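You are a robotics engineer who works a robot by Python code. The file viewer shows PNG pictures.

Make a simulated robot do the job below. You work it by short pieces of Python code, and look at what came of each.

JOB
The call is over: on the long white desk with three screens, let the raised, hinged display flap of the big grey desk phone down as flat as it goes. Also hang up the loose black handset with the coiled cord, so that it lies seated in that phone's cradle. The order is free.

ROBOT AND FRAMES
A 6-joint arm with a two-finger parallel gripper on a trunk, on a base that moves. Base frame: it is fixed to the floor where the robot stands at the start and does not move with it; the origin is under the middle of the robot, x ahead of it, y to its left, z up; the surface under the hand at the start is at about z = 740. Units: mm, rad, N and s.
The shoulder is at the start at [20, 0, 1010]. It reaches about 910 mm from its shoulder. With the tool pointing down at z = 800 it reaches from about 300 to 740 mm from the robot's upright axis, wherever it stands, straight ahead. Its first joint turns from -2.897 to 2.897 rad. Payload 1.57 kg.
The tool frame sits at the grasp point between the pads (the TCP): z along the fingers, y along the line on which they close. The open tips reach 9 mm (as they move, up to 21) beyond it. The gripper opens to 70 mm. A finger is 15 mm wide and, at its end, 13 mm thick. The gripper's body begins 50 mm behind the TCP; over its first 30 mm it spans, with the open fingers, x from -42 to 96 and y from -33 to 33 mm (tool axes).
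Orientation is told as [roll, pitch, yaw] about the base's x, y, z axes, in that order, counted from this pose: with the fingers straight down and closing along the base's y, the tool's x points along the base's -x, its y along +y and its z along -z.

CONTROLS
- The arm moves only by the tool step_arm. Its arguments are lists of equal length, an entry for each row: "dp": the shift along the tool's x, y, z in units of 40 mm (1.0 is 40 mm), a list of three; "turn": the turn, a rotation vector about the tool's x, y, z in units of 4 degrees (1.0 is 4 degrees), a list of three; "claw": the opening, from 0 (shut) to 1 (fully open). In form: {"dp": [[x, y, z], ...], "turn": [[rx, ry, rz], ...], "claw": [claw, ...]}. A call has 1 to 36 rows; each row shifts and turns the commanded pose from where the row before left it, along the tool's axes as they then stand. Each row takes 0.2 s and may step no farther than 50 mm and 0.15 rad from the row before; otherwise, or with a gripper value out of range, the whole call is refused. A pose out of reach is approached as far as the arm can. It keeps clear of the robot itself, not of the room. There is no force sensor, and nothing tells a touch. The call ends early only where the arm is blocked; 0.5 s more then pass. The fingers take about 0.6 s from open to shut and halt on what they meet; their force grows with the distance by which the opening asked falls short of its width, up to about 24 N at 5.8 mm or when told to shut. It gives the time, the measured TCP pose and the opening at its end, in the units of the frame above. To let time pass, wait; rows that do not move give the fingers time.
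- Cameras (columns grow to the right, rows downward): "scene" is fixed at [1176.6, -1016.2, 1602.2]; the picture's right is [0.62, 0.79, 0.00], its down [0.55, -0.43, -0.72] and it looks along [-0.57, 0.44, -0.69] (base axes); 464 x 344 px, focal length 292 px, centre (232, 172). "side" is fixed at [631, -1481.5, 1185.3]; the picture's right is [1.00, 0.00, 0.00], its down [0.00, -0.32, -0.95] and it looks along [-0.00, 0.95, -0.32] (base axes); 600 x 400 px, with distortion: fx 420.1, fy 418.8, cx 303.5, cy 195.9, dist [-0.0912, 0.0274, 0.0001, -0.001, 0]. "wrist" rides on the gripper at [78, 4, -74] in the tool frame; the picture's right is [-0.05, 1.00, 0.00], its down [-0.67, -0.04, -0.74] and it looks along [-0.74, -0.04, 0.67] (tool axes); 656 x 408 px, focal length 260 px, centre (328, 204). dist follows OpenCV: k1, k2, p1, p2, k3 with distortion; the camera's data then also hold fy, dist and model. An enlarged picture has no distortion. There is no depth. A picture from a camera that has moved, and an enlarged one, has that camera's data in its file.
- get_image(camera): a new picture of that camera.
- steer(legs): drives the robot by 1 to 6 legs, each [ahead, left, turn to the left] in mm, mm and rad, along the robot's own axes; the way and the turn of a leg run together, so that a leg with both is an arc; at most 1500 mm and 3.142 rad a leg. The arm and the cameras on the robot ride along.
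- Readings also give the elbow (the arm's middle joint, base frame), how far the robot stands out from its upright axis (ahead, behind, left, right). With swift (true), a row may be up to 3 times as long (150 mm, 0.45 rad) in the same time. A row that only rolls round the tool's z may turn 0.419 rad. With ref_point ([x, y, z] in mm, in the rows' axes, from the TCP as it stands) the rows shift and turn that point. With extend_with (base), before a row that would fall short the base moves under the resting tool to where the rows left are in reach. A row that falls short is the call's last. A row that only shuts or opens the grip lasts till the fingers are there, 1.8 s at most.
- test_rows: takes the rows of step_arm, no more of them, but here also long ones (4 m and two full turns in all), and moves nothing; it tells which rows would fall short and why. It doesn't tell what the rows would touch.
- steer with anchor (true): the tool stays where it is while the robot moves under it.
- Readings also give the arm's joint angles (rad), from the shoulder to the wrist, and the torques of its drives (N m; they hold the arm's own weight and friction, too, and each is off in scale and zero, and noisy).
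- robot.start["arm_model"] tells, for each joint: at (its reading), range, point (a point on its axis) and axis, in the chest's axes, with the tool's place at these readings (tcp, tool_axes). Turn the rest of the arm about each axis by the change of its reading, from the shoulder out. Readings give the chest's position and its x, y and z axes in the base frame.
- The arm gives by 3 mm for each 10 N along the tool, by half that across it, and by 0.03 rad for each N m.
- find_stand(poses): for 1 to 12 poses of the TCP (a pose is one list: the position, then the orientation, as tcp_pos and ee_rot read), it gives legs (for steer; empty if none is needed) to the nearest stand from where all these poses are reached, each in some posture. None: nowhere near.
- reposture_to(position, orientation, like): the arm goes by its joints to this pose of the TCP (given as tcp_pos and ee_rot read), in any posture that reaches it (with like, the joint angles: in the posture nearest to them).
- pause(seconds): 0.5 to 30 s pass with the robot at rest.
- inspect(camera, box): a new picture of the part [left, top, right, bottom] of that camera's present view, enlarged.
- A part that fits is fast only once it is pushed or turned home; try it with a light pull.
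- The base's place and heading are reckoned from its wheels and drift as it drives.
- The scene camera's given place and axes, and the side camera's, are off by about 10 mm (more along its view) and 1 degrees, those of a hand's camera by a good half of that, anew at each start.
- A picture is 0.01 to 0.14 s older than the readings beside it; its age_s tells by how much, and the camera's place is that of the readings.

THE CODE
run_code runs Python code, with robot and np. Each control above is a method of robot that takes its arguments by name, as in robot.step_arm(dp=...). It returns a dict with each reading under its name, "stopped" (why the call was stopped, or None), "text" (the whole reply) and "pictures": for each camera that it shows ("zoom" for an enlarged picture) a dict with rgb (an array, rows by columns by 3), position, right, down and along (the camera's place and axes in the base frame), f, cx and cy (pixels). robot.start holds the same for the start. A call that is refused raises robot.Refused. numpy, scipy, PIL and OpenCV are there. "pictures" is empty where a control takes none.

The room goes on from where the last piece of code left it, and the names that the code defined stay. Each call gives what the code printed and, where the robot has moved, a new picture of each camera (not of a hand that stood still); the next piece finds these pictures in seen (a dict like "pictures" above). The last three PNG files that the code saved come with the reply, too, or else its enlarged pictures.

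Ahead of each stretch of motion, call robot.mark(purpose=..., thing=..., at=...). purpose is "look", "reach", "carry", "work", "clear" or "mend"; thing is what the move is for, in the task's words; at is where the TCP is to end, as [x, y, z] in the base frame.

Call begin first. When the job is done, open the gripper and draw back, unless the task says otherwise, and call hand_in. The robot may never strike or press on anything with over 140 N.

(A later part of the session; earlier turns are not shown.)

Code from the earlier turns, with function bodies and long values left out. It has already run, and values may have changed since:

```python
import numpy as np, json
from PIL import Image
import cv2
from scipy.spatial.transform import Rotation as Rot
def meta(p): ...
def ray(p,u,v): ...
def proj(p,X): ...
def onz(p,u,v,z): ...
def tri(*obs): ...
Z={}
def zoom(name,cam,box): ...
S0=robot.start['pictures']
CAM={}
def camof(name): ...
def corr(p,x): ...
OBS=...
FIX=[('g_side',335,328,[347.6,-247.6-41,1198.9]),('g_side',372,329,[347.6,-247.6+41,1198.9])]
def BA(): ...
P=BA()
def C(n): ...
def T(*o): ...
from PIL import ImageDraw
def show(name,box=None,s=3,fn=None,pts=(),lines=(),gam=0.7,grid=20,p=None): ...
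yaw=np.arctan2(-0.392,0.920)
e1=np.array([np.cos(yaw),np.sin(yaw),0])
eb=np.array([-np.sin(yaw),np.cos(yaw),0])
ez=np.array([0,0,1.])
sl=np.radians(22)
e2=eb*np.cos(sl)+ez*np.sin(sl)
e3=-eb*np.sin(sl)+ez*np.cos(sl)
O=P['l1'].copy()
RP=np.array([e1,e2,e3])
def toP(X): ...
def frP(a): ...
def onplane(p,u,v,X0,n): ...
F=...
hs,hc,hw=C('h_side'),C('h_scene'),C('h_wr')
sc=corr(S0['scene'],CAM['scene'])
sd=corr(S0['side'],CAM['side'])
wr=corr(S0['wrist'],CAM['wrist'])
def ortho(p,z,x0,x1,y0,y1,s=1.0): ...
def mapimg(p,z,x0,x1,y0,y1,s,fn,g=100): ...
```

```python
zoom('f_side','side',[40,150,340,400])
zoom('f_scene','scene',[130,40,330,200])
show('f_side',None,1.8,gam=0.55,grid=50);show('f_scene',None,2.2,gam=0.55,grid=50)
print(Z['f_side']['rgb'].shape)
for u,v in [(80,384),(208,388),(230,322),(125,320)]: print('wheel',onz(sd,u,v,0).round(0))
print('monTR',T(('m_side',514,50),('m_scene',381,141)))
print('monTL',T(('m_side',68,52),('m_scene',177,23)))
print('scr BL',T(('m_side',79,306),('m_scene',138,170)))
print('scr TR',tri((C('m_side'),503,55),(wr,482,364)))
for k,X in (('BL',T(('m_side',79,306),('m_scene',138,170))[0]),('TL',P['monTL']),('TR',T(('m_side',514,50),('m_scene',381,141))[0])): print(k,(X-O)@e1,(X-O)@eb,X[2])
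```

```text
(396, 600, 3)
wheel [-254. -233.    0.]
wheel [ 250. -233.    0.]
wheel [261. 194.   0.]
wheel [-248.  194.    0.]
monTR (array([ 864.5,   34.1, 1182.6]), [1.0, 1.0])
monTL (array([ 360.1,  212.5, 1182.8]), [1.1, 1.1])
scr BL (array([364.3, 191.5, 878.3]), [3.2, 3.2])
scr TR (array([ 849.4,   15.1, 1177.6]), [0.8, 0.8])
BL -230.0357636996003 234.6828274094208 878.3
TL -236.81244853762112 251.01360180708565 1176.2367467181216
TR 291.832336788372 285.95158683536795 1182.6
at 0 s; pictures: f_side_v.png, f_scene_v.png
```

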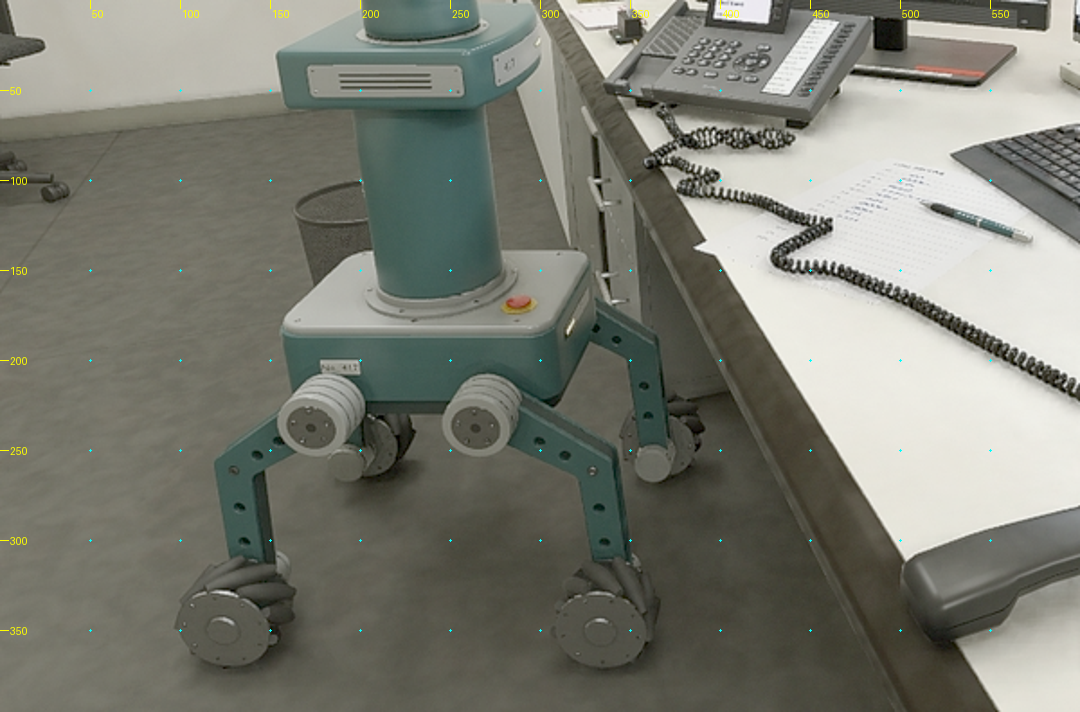

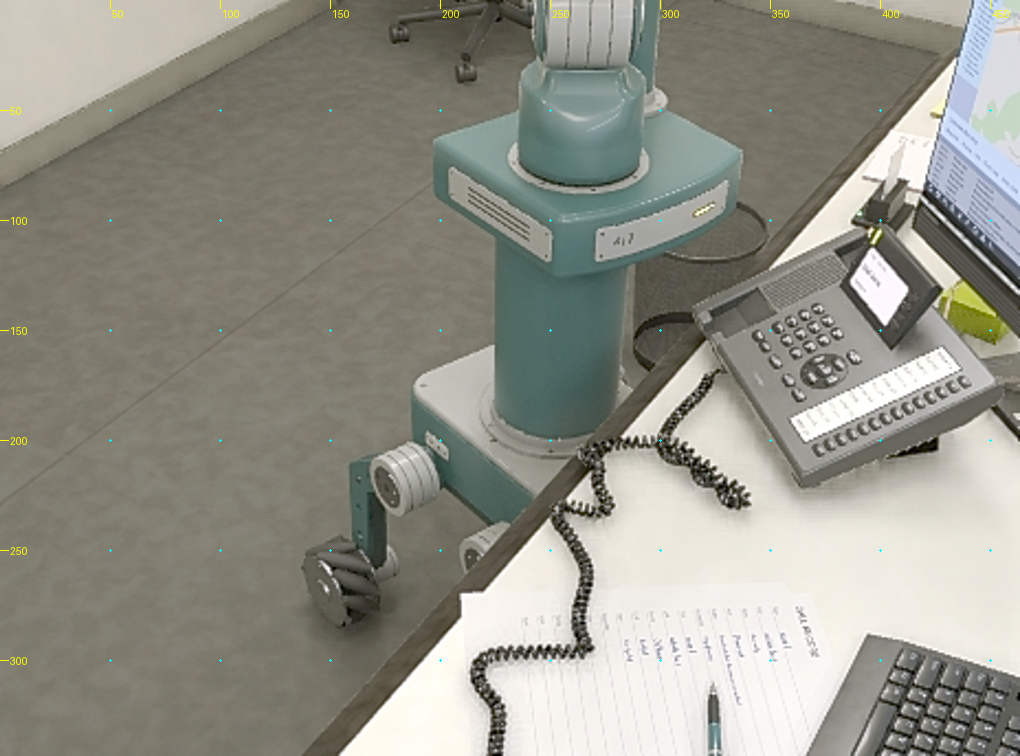

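```python
from scipy.spatial.transform import Slerp
from scipy.interpolate import CubicSpline, PchipInterpolator
R0=np.diag([-1.,1,-1])
def Rof(rpy): return Rot.from_euler('xyz',rpy).as_matrix()@R0
def rpyof(R): return Rot.from_matrix(R@R0.T).as_euler('xyz')
ST={'p':np.array(robot.start['tcp_pos']),'R':Rof(robot.start['ee_rot']),'claw':1.0}
def rows(poses,p=None,R=None):
    p=ST['p'].copy() if p is None else p; R=ST['R'].copy() if R is None else R
    dp=[];tn=[];cl=[]
    for q,Q,c in poses:
        dp.append((R.T@(q-p)/40).tolist()); tn.append((Rot.from_matrix(R.T@Q).as_rotvec()/np.radians(4)).tolist()); cl.append(float(np.clip(c,0,1)))
        p,R=q,Q
    return dict(dp=dp,turn=tn,claw=cl)
def ease(n,a=0.25,b=0.35):
    t=(np.arange(n)+.5)/n
    v=np.minimum(1,np.minimum((t+.3/n)/a if a else 1+0*t,(1-t+.1/n)/b if b else 1+0*t)); return np.cumsum(v)/v.sum()
def path(way,n,a=0.25,b=0.35):
    # way: list of (p,R,claw); smooth curve from the present commanded pose
    W=[(ST['p'],ST['R'],ST['claw'])]+list(way)
    Ps=np.array([w[0] for w in W]);Rs=Rot.from_matrix(np.array([w[1] for w in W]))
    d=[max(np.linalg.norm(Ps[i+1]-Ps[i]),330*(Rs[i].inv()*Rs[i+1]).magnitude(),1e-3) for i in range(len(W)-1)]
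    s=np.r_[0,np.cumsum(d)];s/=s[-1]
    fp=PchipInterpolator(s,Ps);fr=Slerp(s,Rs)
    return [(fp(t),fr(t).as_matrix(),np.interp(t,s,[w[2] for w in W])) for t in np.clip(ease(n,a,b),0,1)]
def check(poses):
    r=rows(poses);print('rows',len(poses),'max step',round(40*np.linalg.norm(r['dp'],axis=1).max(),1),'max turn',round(np.radians(4)*np.linalg.norm(r['turn'],axis=1).max(),3))
    t=robot.test_rows(**r);print(t['text']);return t
LAST={}
def go(poses,**kw):
    r=robot.step_arm(**rows(poses),**kw)
    ST.update(p=poses[-1][0].copy(),R=poses[-1][1].copy(),claw=poses[-1][2])
    LAST.clear();LAST.update(r)
    print(r['text']);print('cmd',ST['p'].round(1),rpyof(ST['R']).round(3),'err',(np.array(r['tcp_pos'])-ST['p']).round(1),'stopped',r['stopped'])
    return r
RT=np.array([-e2,-e1,-e3]).T
print(rpyof(RT),np.linalg.det(RT))
TIP=21.
def flap_tcp(ang,r,off=0,h=(120.5,2.0)):
    a=np.radians(ang);y=h[0]+r*np.cos(a)-off*np.sin(a);z=h[1]+r*np.sin(a)+off*np.cos(a)
    return frP([-88,y-7.5,z+TIP])
pre=flap_tcp(45.5,65,24)
print(pre)
mid=frP([-95,40,215])
print(mid)
Rm=Slerp([0,1],Rot.from_matrix([ST['R'],RT]))(0.8).as_matrix()
pl=path([(mid,Rm,0.0),(pre,RT,0.0)],16)
check(pl)
hc0=np.array([745,-950,765.]);ha=np.radians(20)
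def Rdown(xang): 
    x=np.array([np.cos(xang),np.sin(xang),0]);z=np.array([0,0,-1.]);return np.array([x,np.cross(z,x),z]).T
seat=frP([-181,88,15])
print(robot.find_stand(poses=[list(hc0)+list(rpyof(Rdown(ha))),list(hc0+[0,0,200])+list(rpyof(Rdown(ha))),list(seat)+list(rpyof(RT))])['text'])
```

```text
[-0.    -0.384  1.168] 1.0000000000000002
[441.727  10.868 915.39 ]
[ 379.503 -117.309  996.827]
rows 16 max step 39.3 max turn 0.127
every row is in reach
legs: [[300.0, -600.0, 0.0], [0.0, 0.0, 0.262]]
at 0 s; pictures: scene, wrist, side
```

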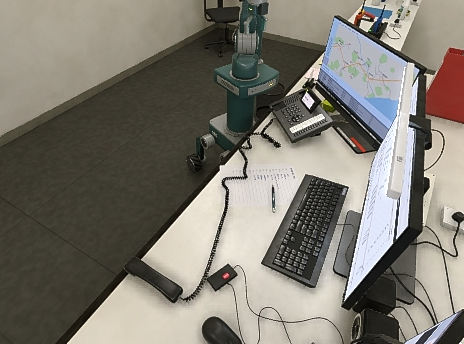

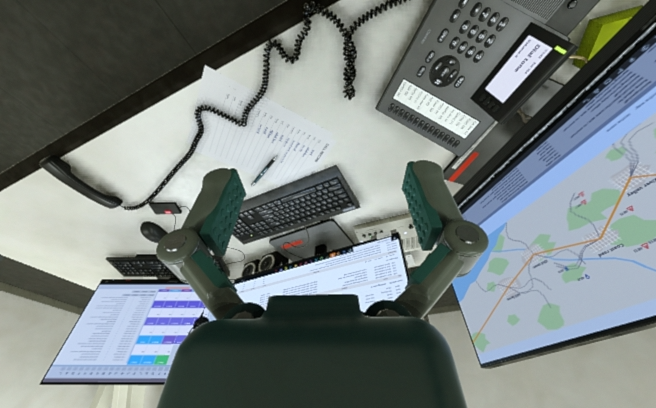

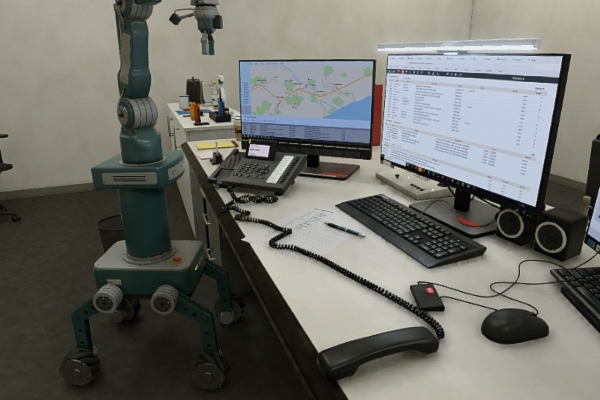

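```python
robot.mark(purpose='reach',thing='display flap of the desk phone',at=pre.round(0).tolist())
mid=ST['p']+(pre-ST['p'])*0.8-8*e2
pl=path([(mid,RT,0.0),(pre,RT,0.0)],17)
check(pl)
r=go(pl)
Z['w1_wr']=r['pictures']['wrist']
zoom('f1_side','side',[215,105,315,171]);zoom('f1_scene','scene',[268,66,345,123])
```

```text
rows 17 max step 34.9 max turn 0.12
every row is in reach
clock: 4.7
tcp_pos: [442.1, 10.4, 919.0]
ee_rot: [0.002, -0.386, 1.166]
gripper_width: 0.0
joint angles: [0.143, 0.283, 0.0, 2.161, 0.609, 0.691, -1.784]
joint torques: [1.13, -15.29, -0.38, -7.12, 0.42, 0.31, -0.06]
elbow: [155.8, -22.5, 1346.4]
joints allow a turn about the tool's z of: [4.712, -1.222]
robot x, y, heading: [-0.1, -2.1, -0.001]
stands out: [479.0, 374.0, 330.0, 316.0]
chest position: [0.9, 0.9, 1009.4]
chest axes: [[1.0, 0.0, -0.0011], [0.0, 1.0, -0.0005], [0.0011, 0.0005, 1.0]]
cmd [441.7  10.9 915.4] [ 0.    -0.384  1.168] err [ 0.4 -0.5  3.6] stopped None
Traceback (most recent call last):
  File "code13", line 7, in <module>
    Z['w1_wr']=r['pictures']['wrist']
               ~~~~~~~~~~~~~^^^^^^^^^
KeyError: 'wrist'
at 5 s; pictures: scene, wrist, side
```

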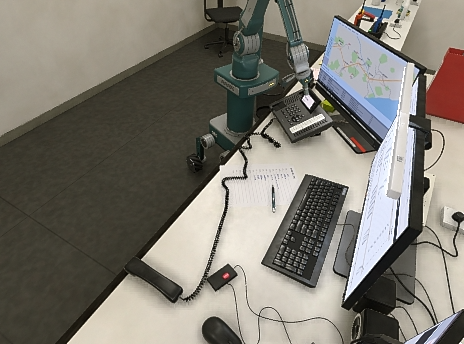

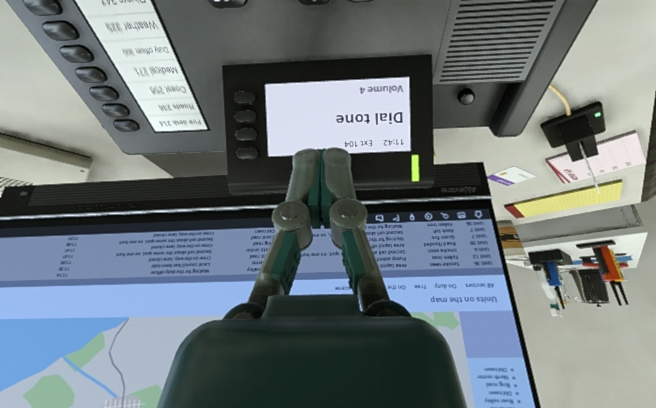

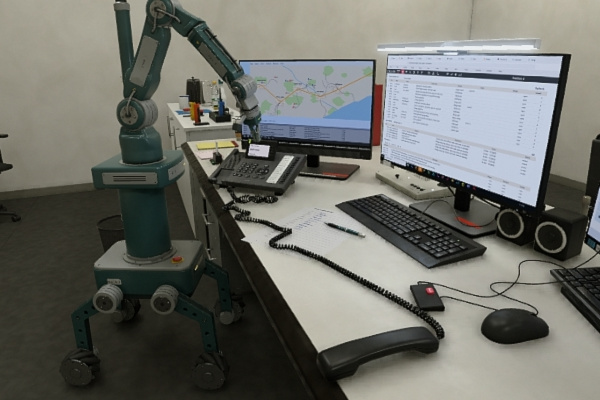

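```python
g=robot.get_image(camera='wrist');Z['w1_wr']=g['pictures']['wrist'];print(g['text'],meta(Z['w1_wr']))
zoom('f1_side','side',[215,105,315,171]);zoom('f1_scene','scene',[268,66,345,123])
pts=[P[k] for k in ['scrTL','scrBL','scrTR','scrBR','led','flapBL','flapBR','flapTL','flapTR','hook','l3','l4','grilleBL','railBackR','railBackL']]
show('w1_wr',[100,0,600,260],2.4,pts=pts)
tcp=np.array(LAST['tcp_pos']);Rc=Rof(LAST['ee_rot'])
tips=[tcp+Rc@[x,y,21] for x in(-7.5,7.5) for y in(-13,13)]+[tcp]
show('f1_side',[100,50,450,350],3,pts=tips);show('f1_scene',[130,60,400,300],3.5,pts=tips)
```

```text
taken {'position': array([399.4, -80.3, 956.8]), 'right': array([-0.898,  0.439,  0.021]), 'down': array([0.167, 0.298, 0.94 ]), 'along': array([ 0.407,  0.848, -0.341]), 'f': 259.8, 'cx': 328.0, 'cy': 204.0, 'age_s': 0.031}
at 5 s; pictures: w1_wr_v.png, f1_side_v.png, f1_scene_v.png
```

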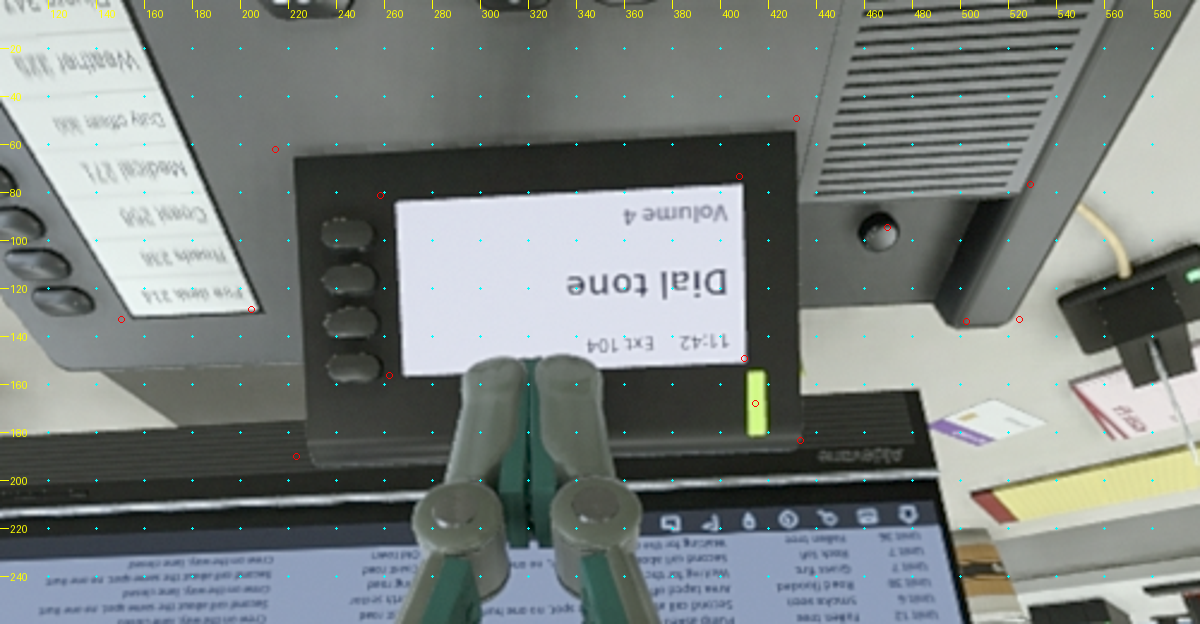

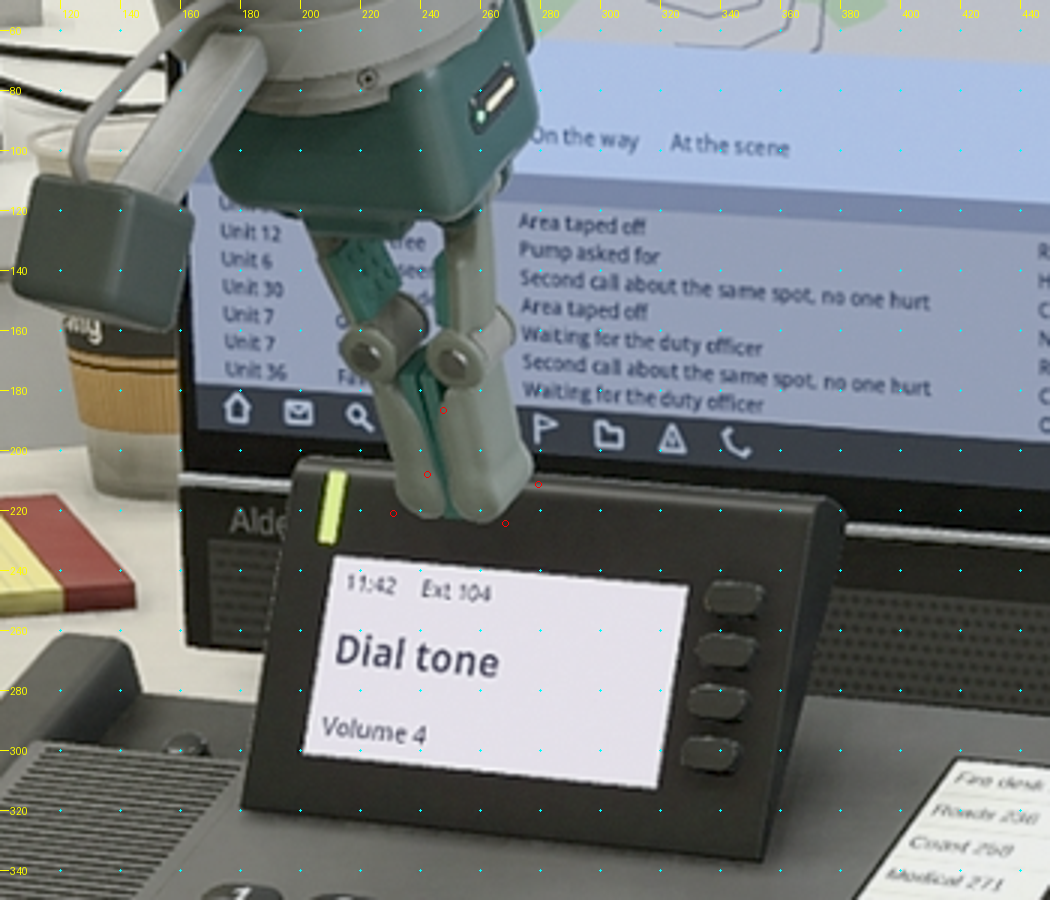

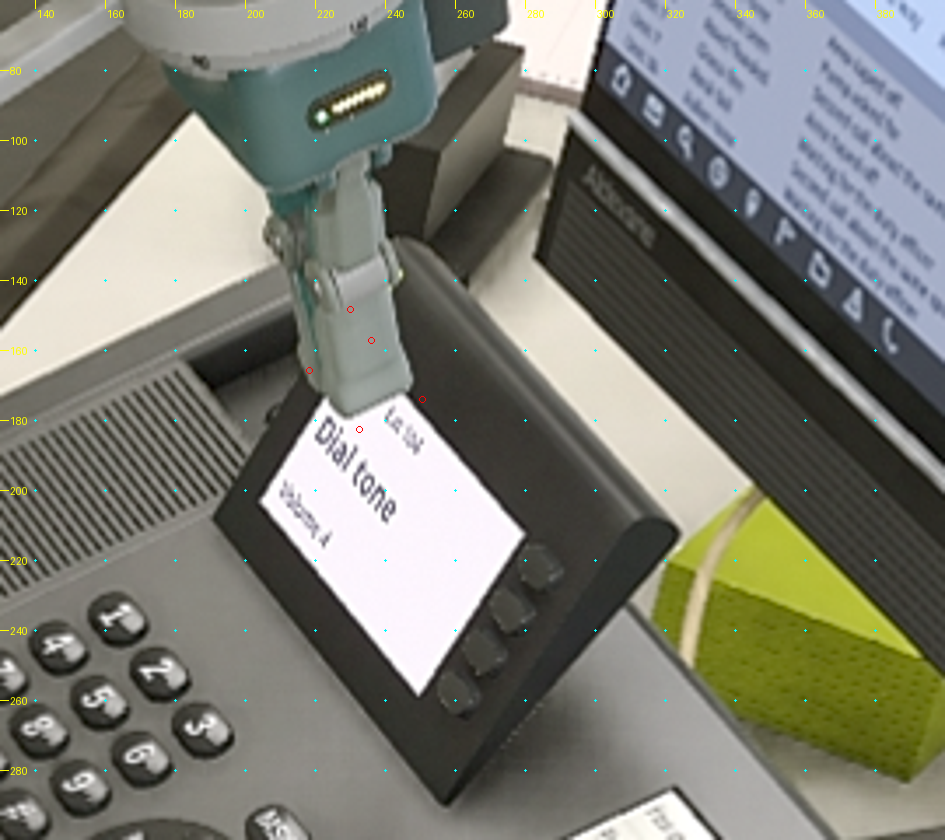

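```python
OBS['scrTL']+=[('w1_wr',411.3,151),('f1_side',211,235.3)]
OBS['scrBL']+=[('w1_wr',409.3,76.3),('f1_side',201,301),('f1_scene',204,203)]
OBS['scrTR']+=[('w1_wr',267.7,156.3),('f1_side',329.3,245),('f1_scene',280,212.5)]
OBS['scrBR']+=[('w1_wr',264.6,83.4),('f1_side',319,313),('f1_scene',249.3,258.7)]
OBS['led']+=[('w1_wr',415,167.5)]
OBS['l3']+=[('w1_wr',155,132.5)];OBS['l4']+=[('w1_wr',209.7,130)]
OBS['flapBL']=F['flapBL']+[('w1_wr',431,54.3),('f1_side',180.5,319),('f1_scene',191,207)]
OBS['flapBR']=F['flapBR']+[('w1_wr',222.5,65.5),('f1_side',354,337),('f1_scene',257,290)]
OBS['hook']=F['hook']+[('w1_wr',466.3,96.5)]
FIX+=[('f1_side',222,168,tcp+Rc@[9,0,0])][:0]
Pn=BA();P.update(Pn)
for k in Pn: print(k,Pn[k].round(1),T(*OBS[k])[1])
def setframe():
    global e1,eb,e2,e3,O,RP,RT,sl,yaw
    ex=(P['scrTR']-P['scrTL'])+(P['scrBR']-P['scrBL'])+(P['flapBR']-P['flapBL']);ey=(P['l4']-P['l1'])+(P['l3']-P['l2'])
    print('yaw',np.degrees(np.arctan2(ex[1],ex[0])),np.degrees(np.arctan2(ey[1],ey[0]))-90,'slope',np.degrees(np.arctan2(ey[2],np.hypot(*ey[:2]))))
setframe()
O=P['l1'].copy()
for k in F:
    P[k]=T(*(OBS.get(k) or F[k]))[0]
for k in list(F)+['l2','l3','l4','scrTL','scrBL','scrTR','scrBR']: print(k,toP(P[k]))
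zoom('w1z_wr','wrist',[270,125,380,235])
tips=[tcp+Rc@[x,y,21] for x in(-7.5,7.5) for y in(-13,13)]+[tcp]
show('f1_scene',[200,130,340,300],6,pts=tips,gam=0.45);show('f1_side',[210,170,400,345],5.5,pts=tips,gam=0.45);show('w1z_wr',None,1.5,pts=tips)
```

```text
cost 35.80249656190608 199
side [-2.1  0.2 -3.1] [ 0.14 -0.46  0.04]
scene [ 2.2 11.  -5.5] [-0.84  0.76 -0.74]
wrist [2.8 2.8 1. ] [ 0.14 -0.07 -0.26]
plug [ 840.8 -916.9  752.3] [2.5, 2.3, 1.5]
led [410.6  67.1 888.1] [0.5, 0.3, 0.2, 0.3]
scrTL [411.1  61.7 878.9] [0.4, 0.5, 0.2, 0.7, 0.4]
scrBL [404.8  46.8 840.2] [0.5, 0.3, 0.3, 0.2, 0.5, 0.7]
scrTR [488.3  29.  879. ] [0.5, 0.6, 0.3, 0.2, 0.2, 0.4]
scrBR [482.   13.8 839.9] [0.3, 0.2, 0.4, 0.4, 0.5, 0.2]
key1 [394.9  14.2 816.2] [0.3, 0.4, 0.2]
mute [468.3 -85.3 790. ] [0.8, 0.8, 0.2]
l1 [ 483.2 -112.4  781.1] [0.2, 0.3, 0.5]
l2 [ 519.5 -128.2  781.3] [0.8, 0.6, 0.5]
l3 [580.4  12.8 843. ] [1.1, 1.4, 1.7, 0.7]
l4 [543.2  28.7 842.1] [1.1, 1.2, 0.6, 0.3]
pentip [ 673.3 -393.   744.4] [0.3, 1.1, 1.4]
penend [ 776.4 -486.9  743.9] [1.1, 1.0, 0.4]
kb [ 714.  -245.4  744.4] [0.2, 0.4, 0.3]
talk [ 866.5 -776.   758.1] [1.6, 1.3, 1.0]
papC [ 651.7 -264.5  739.6] [1.5, 1.2, 0.7]
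papD [ 701.9 -297.1  740.8] [0.4, 0.6, 0.4]
papc [ 455.2 -495.5  740.2] [0.2, 0.2]
monTL [ 363.3  214.2 1175.9] [0.2, 0.2]
flapBL [391.1  48.6 828.1] [0.6, 0.1, 0.1, 0.4, 0.5, 1.2]
flapBR [504.1   1.  827.5] [0.7, 0.4, 0.4, 0.4, 0.3, 0.3]
hook [372.   93.3 830.6] [0.6, 0.7, 0.9]
yaw -22.947518966426017 -23.21175684122541 slope 21.79704954416771
grilleFL [-210.3   52.3   -0.8]
grilleBL [-211.5  140.8   -1.8]
slopeL [-210.8   22.8  -15.2]
stopL_backR [-195.1   -8.8   -1.5]
stopL_backL [-211.4   -8.7   -2.9]
stopR_backL [-169.8  -10.1   -2.2]
stopR_backR [-154.9  -10.    -1.1]
railBackR [-212.   180.    -0.4]
railBackL [-227.9  180.6   -1.3]
railFrontL [-227.5  -18.    -1. ]
hook [-182.2  153.5   -8. ]
flapBL [-147.9  121.5    1.8]
flapBR [-25.2 121.8   1. ]
flapTL [-148.2  174.7   53. ]
flapTR [-24.8 175.3  51.3]
l2 [39.5 -0.2  0.3]
l3 [ 40.3 165.3  -0. ]
l4 [ -0.1 165.   -0.8]
scrTL [-134.6  158.9   41.3]
scrBL [-134.5  129.5   11.5]
scrTR [-50.7 159.1  41.4]
scrBR [-50.6 129.3  11.3]
at 5 s; pictures: f1_scene_v.png, f1_side_v.png, w1z_wr_v.png
```

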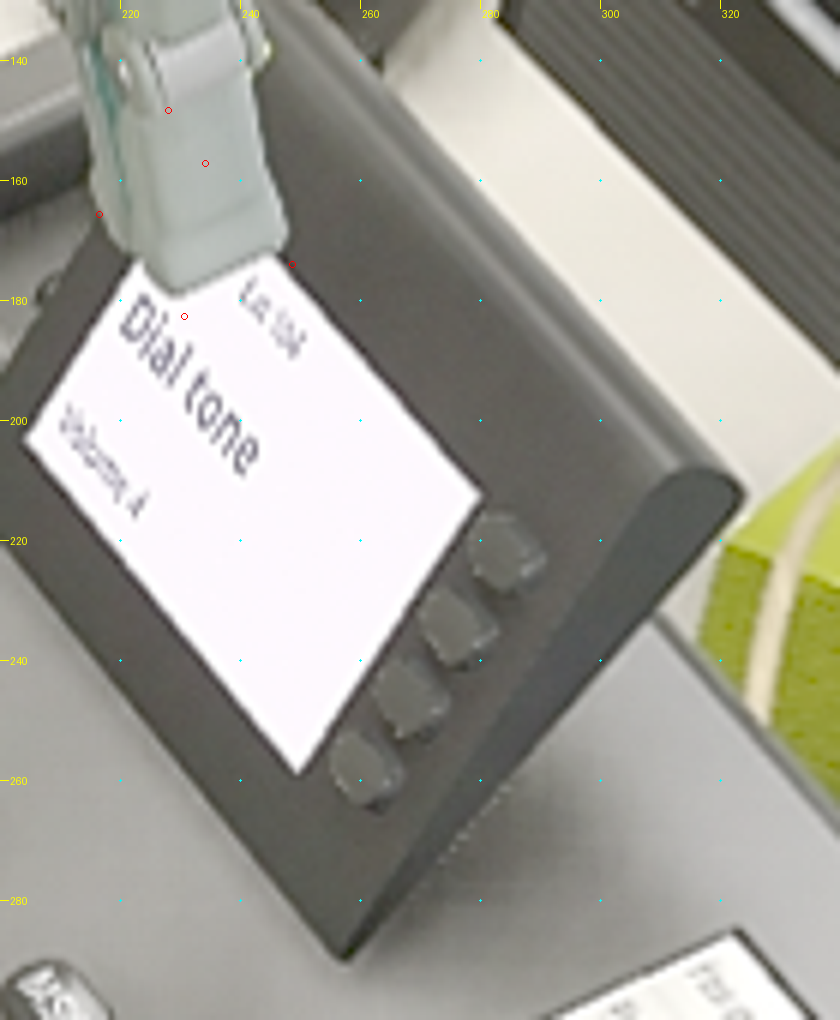

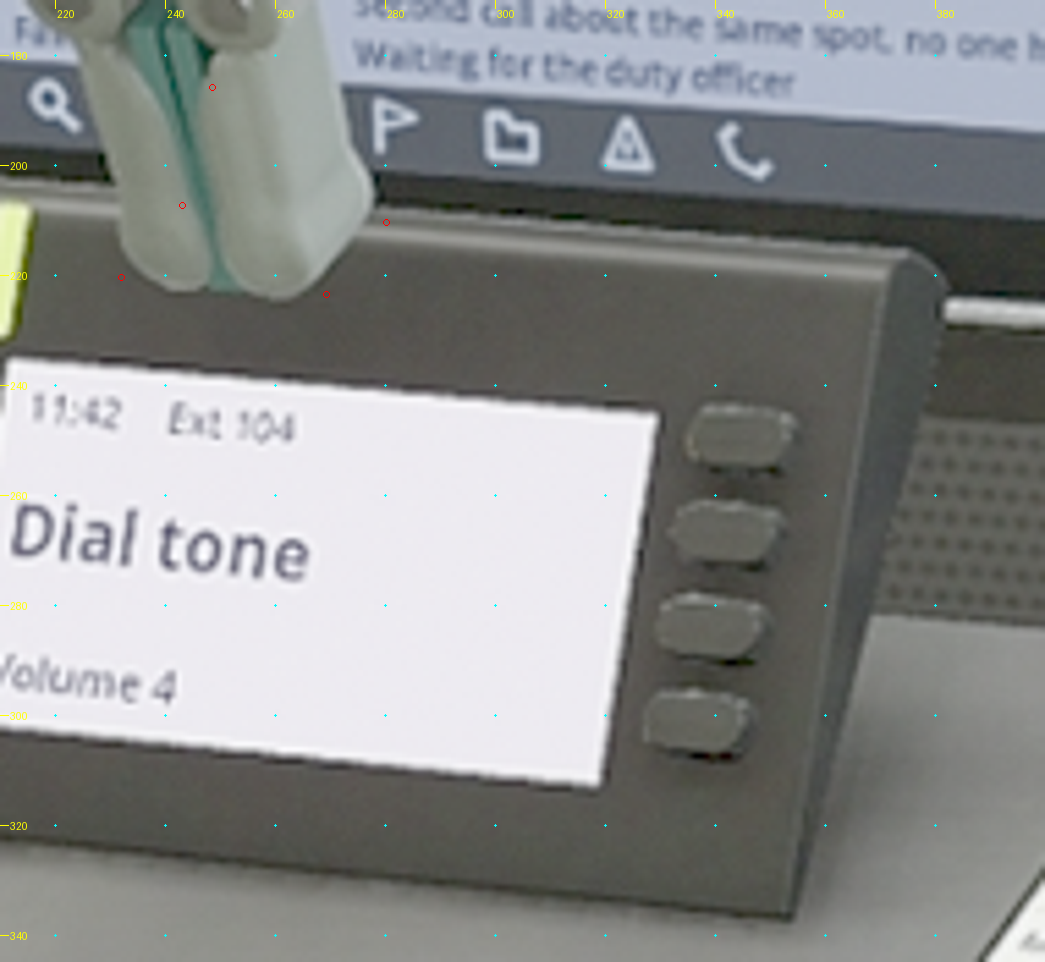

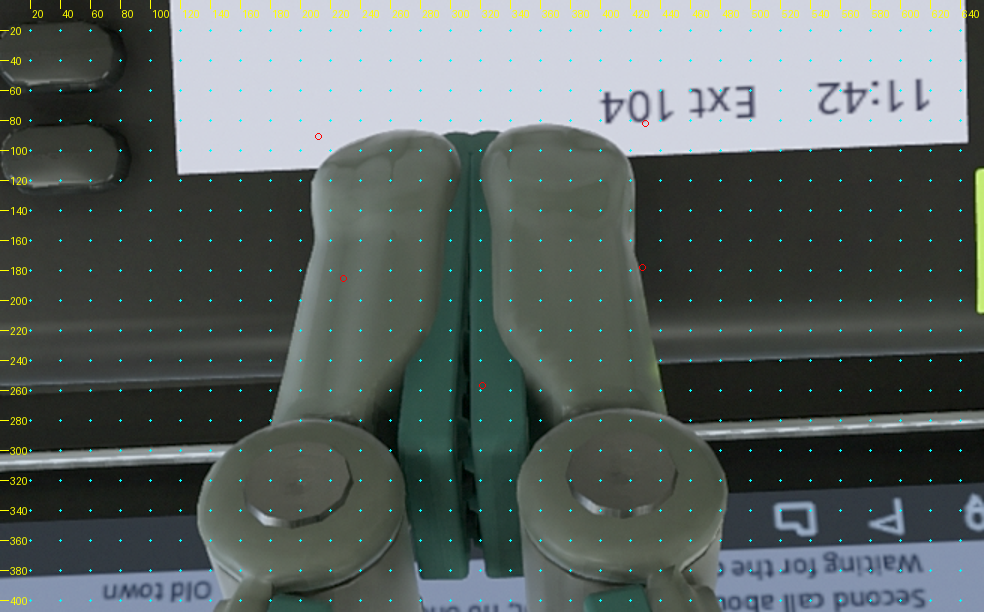

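```python
Xs=frP([-25,0,0])
for n,pp in (('f1_scene',[(257,290),(310,211),(315,207.5),(321,208.5),(324,212.5),(280,266)]),('f1_side',[(354,337),(370,221),(375,215.5),(381,219),(382,223),(368.5,281)])):
    print(n,[toP(onplane(C(n),u,v,Xs,e1))[1:].tolist() for u,v in pp])
print('tcp',toP(tcp),'cmd',toP(ST['p']))
```

```text
f1_scene [[121.8, 1.5], [173.4, 52.0], [177.6, 53.0], [182.1, 49.5], [183.9, 44.5], [143.1, 14.1]]
f1_side [[121.9, 0.7], [170.2, 53.9], [177.4, 53.4], [183.5, 47.0], [183.6, 44.1], [152.9, 21.3]]
tcp [-86.  141.5  91.6] cmd [-86.5 140.4  88.2]
at 5 s; pictures: none, as the robot has not moved
```

```python
ST['p']=np.array(LAST['tcp_pos'],float)
H=(121.8,1.2)
def ft(ang,r,off=0): return flap_tcp(ang,r,off,H)+2*e1
end=ft(10.3,63)
robot.mark(purpose='work',thing='display flap of the desk phone',at=end.round(0).tolist())
way=[(ft(45,68,4),RT,0),(ft(39,67),RT,0),(ft(33,66),RT,0),(ft(27,65),RT,0)]
pl=path(way,9,0.2,0.2)
print([toP(q[0]).tolist() for q in pl])
r=go(pl)
def flapstate(tag):
    Z[tag+'_wr']=robot.get_image(camera='wrist')['pictures']['wrist']
    zoom(tag+'_side','side',[215,115,315,181]);zoom(tag+'_scene','scene',[268,76,345,133])
def flappts(ang):
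    a=np.radians(ang);out=[]
    for x in (-134.5,-50.6):
        for r_ in (12.8,54.6): out.append(frP([x,H[0]+r_*np.cos(a),H[1]+r_*np.sin(a)]))
    return out
fixed=[P[k] for k in ['flapBL','flapBR','hook','l1','l2','l3','l4','key1','mute','railBackL']]
flapstate('f2')
show('f2_wr',[100,0,600,260],2.4,pts=fixed+flappts(27));show('f2_side',[100,50,500,350],2.6,pts=fixed+flappts(27));show('f2_scene',[100,20,400,300],3.2,pts=fixed+flappts(27))
```

```text
[[-86.0, 143.7, 89.6], [-86.0, 148.5, 85.0], [-86.0, 153.1, 80.3], [-86.0, 157.6, 75.4], [-86.0, 161.9, 70.3], [-86.0, 165.9, 65.0], [-86.0, 169.1, 59.2], [-86.0, 171.5, 53.8], [-86.0, 172.2, 51.7]]
clock: 6.8
tcp_pos: [459.1, 49.4, 893.9]
ee_rot: [0.002, -0.386, 1.166]
gripper_width: 0.0
joint angles: [0.042, 0.363, 0.0, 2.135, 0.667, 0.607, -1.754]
joint torques: [-0.08, -15.04, -0.34, -5.54, 0.49, 0.33, -0.12]
elbow: [182.1, -8.3, 1333.0]
joints allow a turn about the tool's z of: [4.712, -1.222]
robot x, y, heading: [-0.1, -2.1, -0.001]
stands out: [496.0, 374.0, 330.0, 316.0]
chest position: [0.9, 0.9, 1009.4]
chest axes: [[1.0, 0.0, -0.0011], [0.0, 1.0, -0.0005], [0.0011, 0.0005, 1.0]]
cmd [459.1  50.4 893.5] [ 0.    -0.384  1.168] err [ 0.  -1.   0.4] stopped None
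at 7 s; pictures: scene, wrist, side, f2_wr_v.png, f2_side_v.png, f2_scene_v.png
```

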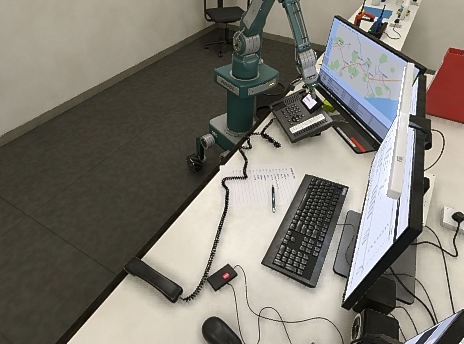

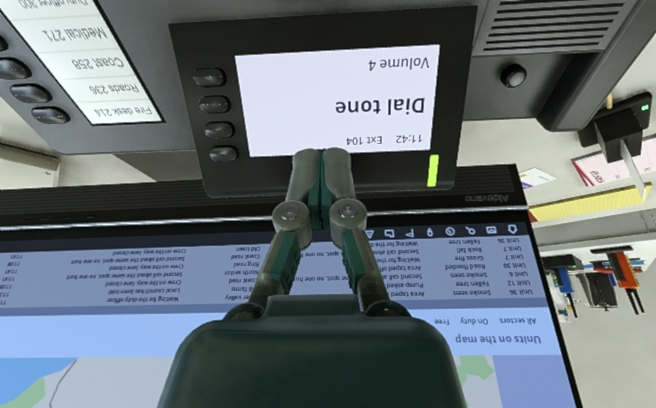

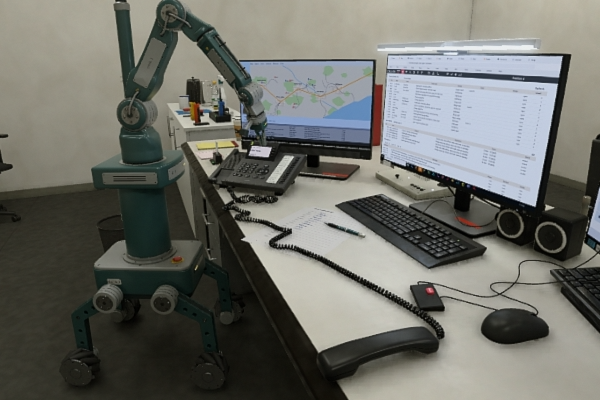

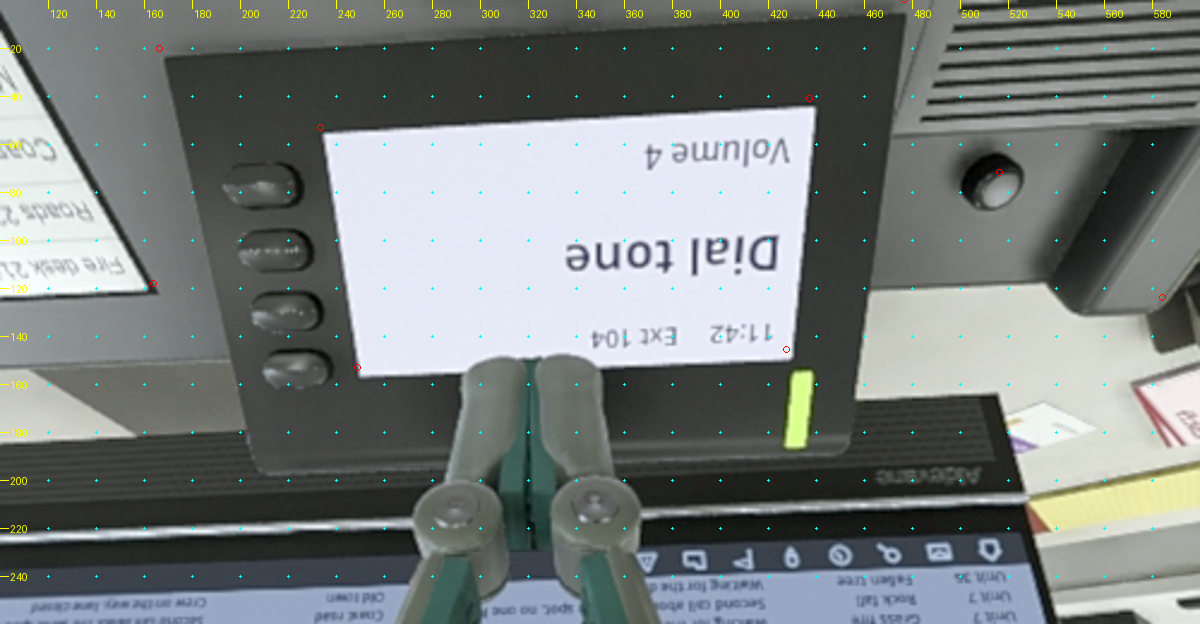

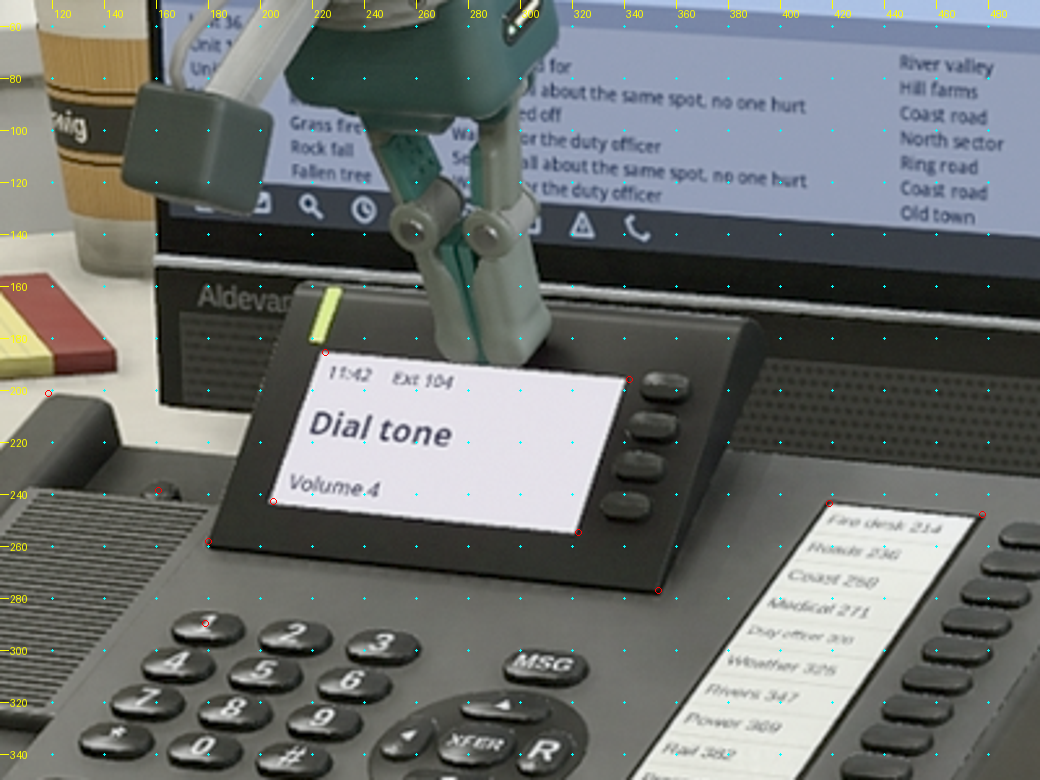

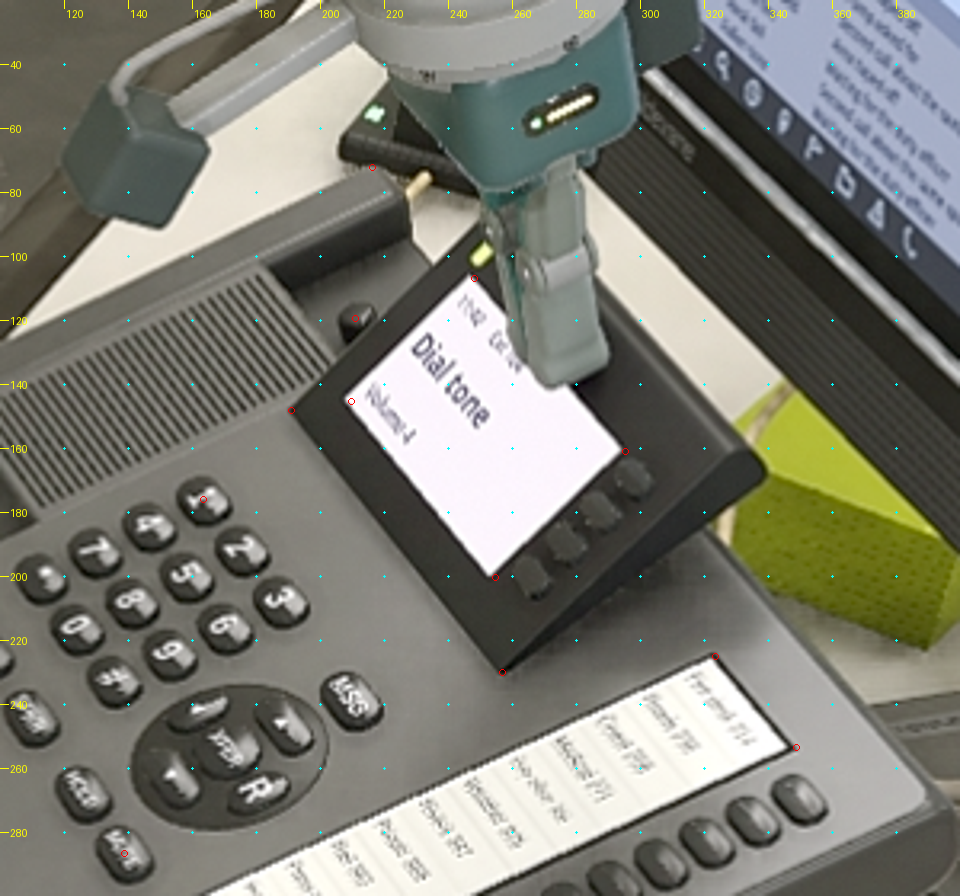

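```python
way=[(ft(21,65),RT,0),(ft(15,65),RT,0),(ft(9.3,65),RT,0)]
pl=path(way,6,0.2,0.5)
r=go(pl)
flapstate('f3')
show('f3_wr',[100,0,600,260],2.4,pts=fixed+flappts(10.3));show('f3_side',[160,130,480,330],3.4,pts=fixed+flappts(10.3));show('f3_scene',[170,80,390,280],4.5,pts=fixed+flappts(10.3),gam=0.55)
```

```text
clock: 8.2
tcp_pos: [464.0, 60.4, 881.2]
ee_rot: [0.002, -0.389, 1.168]
gripper_width: 0.0
joint angles: [0.016, 0.398, 0.0, 2.124, 0.696, 0.579, -1.766]
joint torques: [-0.52, -12.83, -0.36, -5.53, 0.5, 0.06, -0.13]
elbow: [195.5, -4.6, 1327.3]
joints allow a turn about the tool's z of: [4.712, -1.222]
robot x, y, heading: [-0.1, -2.2, -0.001]
stands out: [501.0, 374.0, 330.0, 316.0]
chest position: [0.6, 0.6, 1009.4]
chest axes: [[1.0, -0.0001, -0.0008], [0.0001, 1.0, -0.0002], [0.0008, 0.0002, 1.0]]
cmd [464.1  62.2 878.2] [ 0.    -0.384  1.168] err [-0.1 -1.8  3. ] stopped None
at 8 s; pictures: scene, wrist, side, f3_wr_v.png, f3_side_v.png, f3_scene_v.png
```

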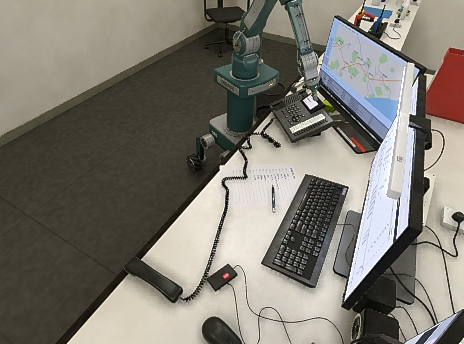

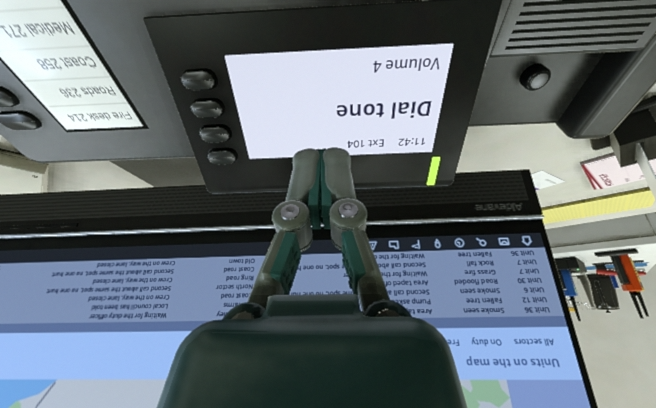

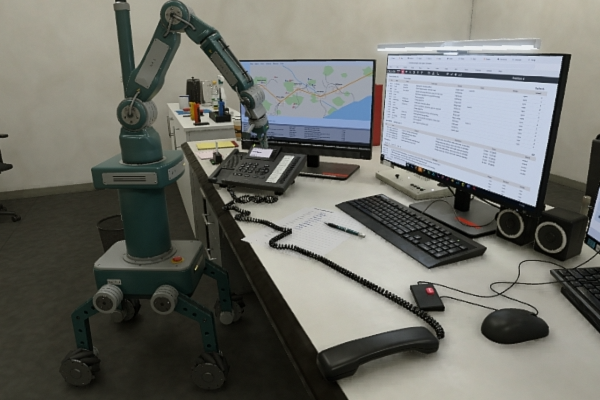

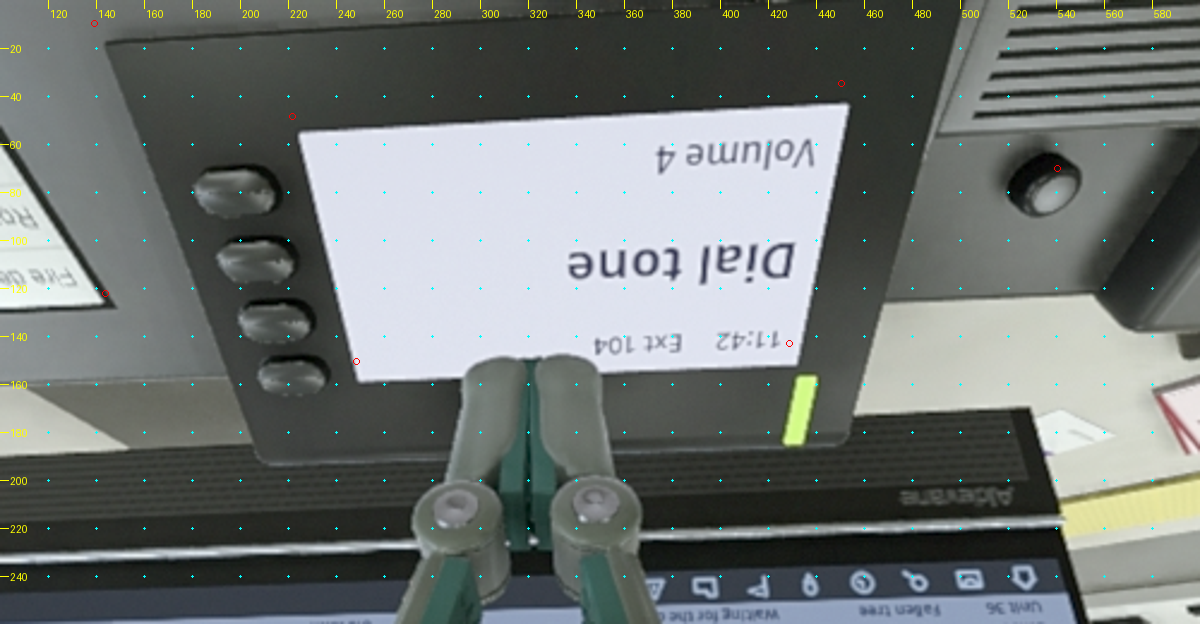

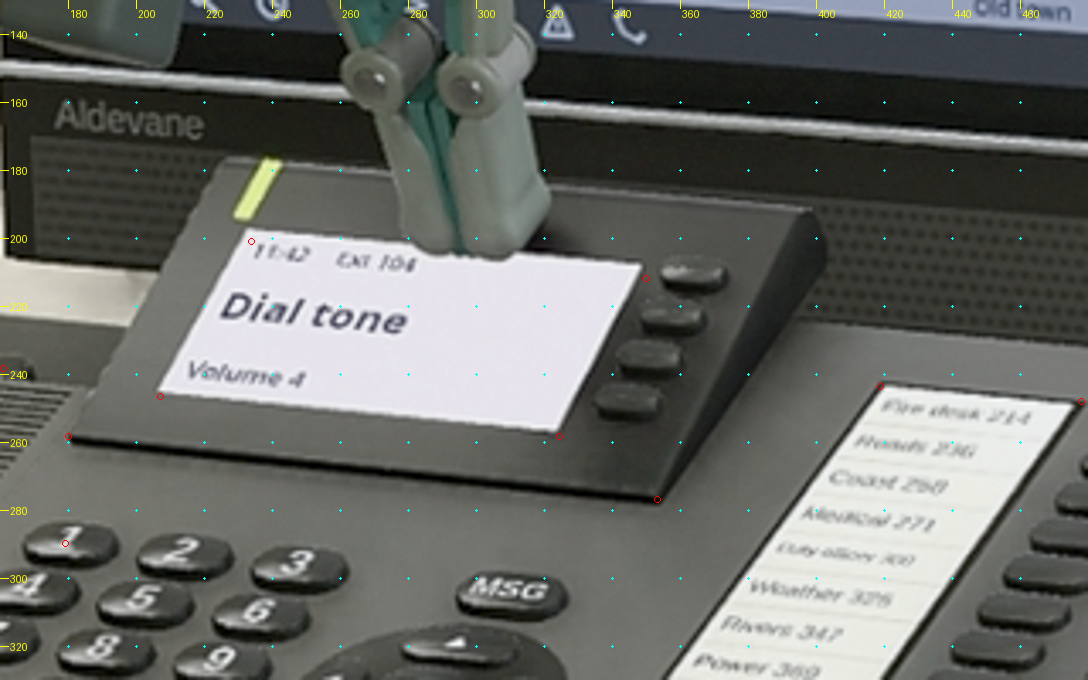

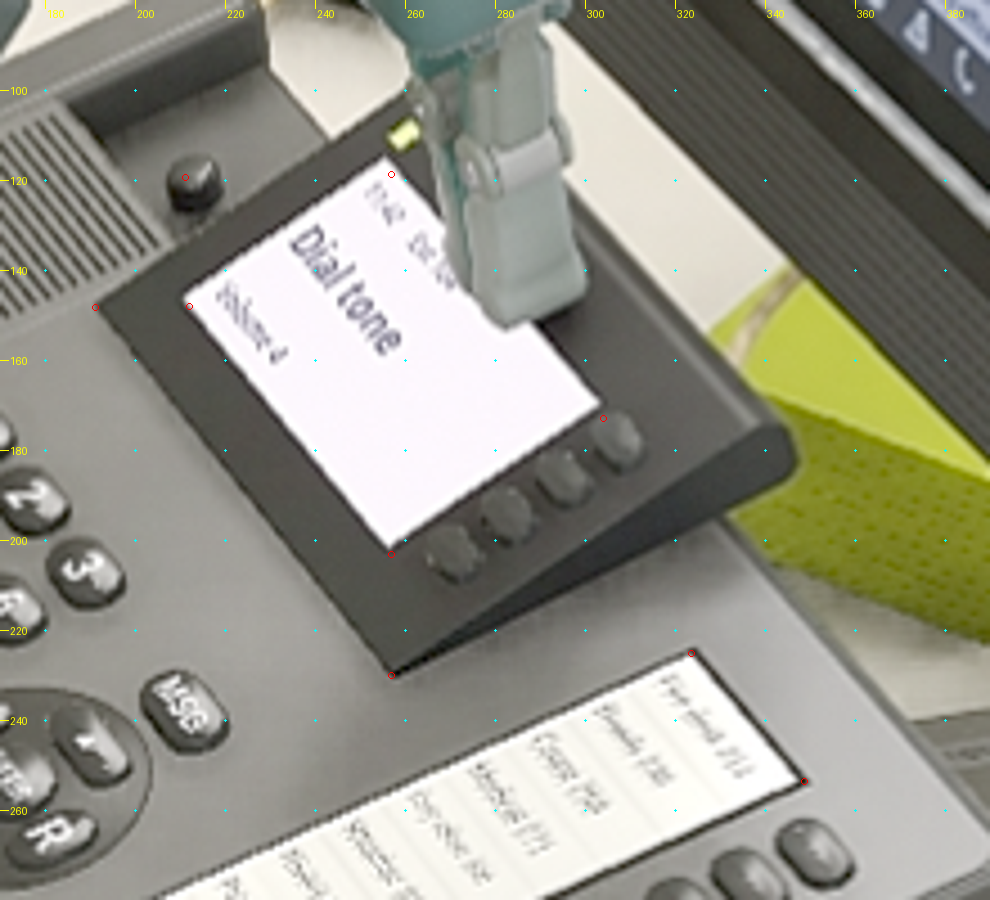

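```python
Xs=frP([-25,0,0])
for n,pp in (('f3_scene',[(257,230),(338,174),(343,174),(347,181),(345,186),(330,195)]),('f3_side',[(353.5,277),(395,192),(402,197),(403,206),(392,224)])):
    print(n,[toP(onplane(C(n),u,v,Xs,e1))[1:].tolist() for u,v in pp])
for o in ([('f3_side',232.3,197),('f3_scene',255.6,114.6)],[('f3_side',349,207.3),('f3_scene',303.3,169.6)],[('f3_side',206.5,244.7),('f3_scene',210.5,146.5)],[('f3_side',323.3,257),('f3_scene',256.3,202)]):
    print(toP(T(*o)[0]))
zoom('f3z_wr','wrist',[130,0,330,200])
show('f3_scene',[240,150,370,250],8,gam=0.45)
show('f3z_wr',None,1.6,gam=0.5)
```

```text
f3_scene [[121.8, 1.3], [192.0, 18.1], [195.9, 15.8], [198.2, 7.4], [196.1, 3.5], [183.3, 1.7]]
f3_side [[121.7, 1.1], [191.6, 17.8], [198.6, 9.5], [197.4, 3.5], [179.6, 1.7]]
[-135.1  175.4   14.6]
[-50.6 175.4  14.5]
[-134.   133.3    5.9]
[-51.1 134.2   4.5]
at 8 s; pictures: f3_scene_v.png, f3z_wr_v.png
```

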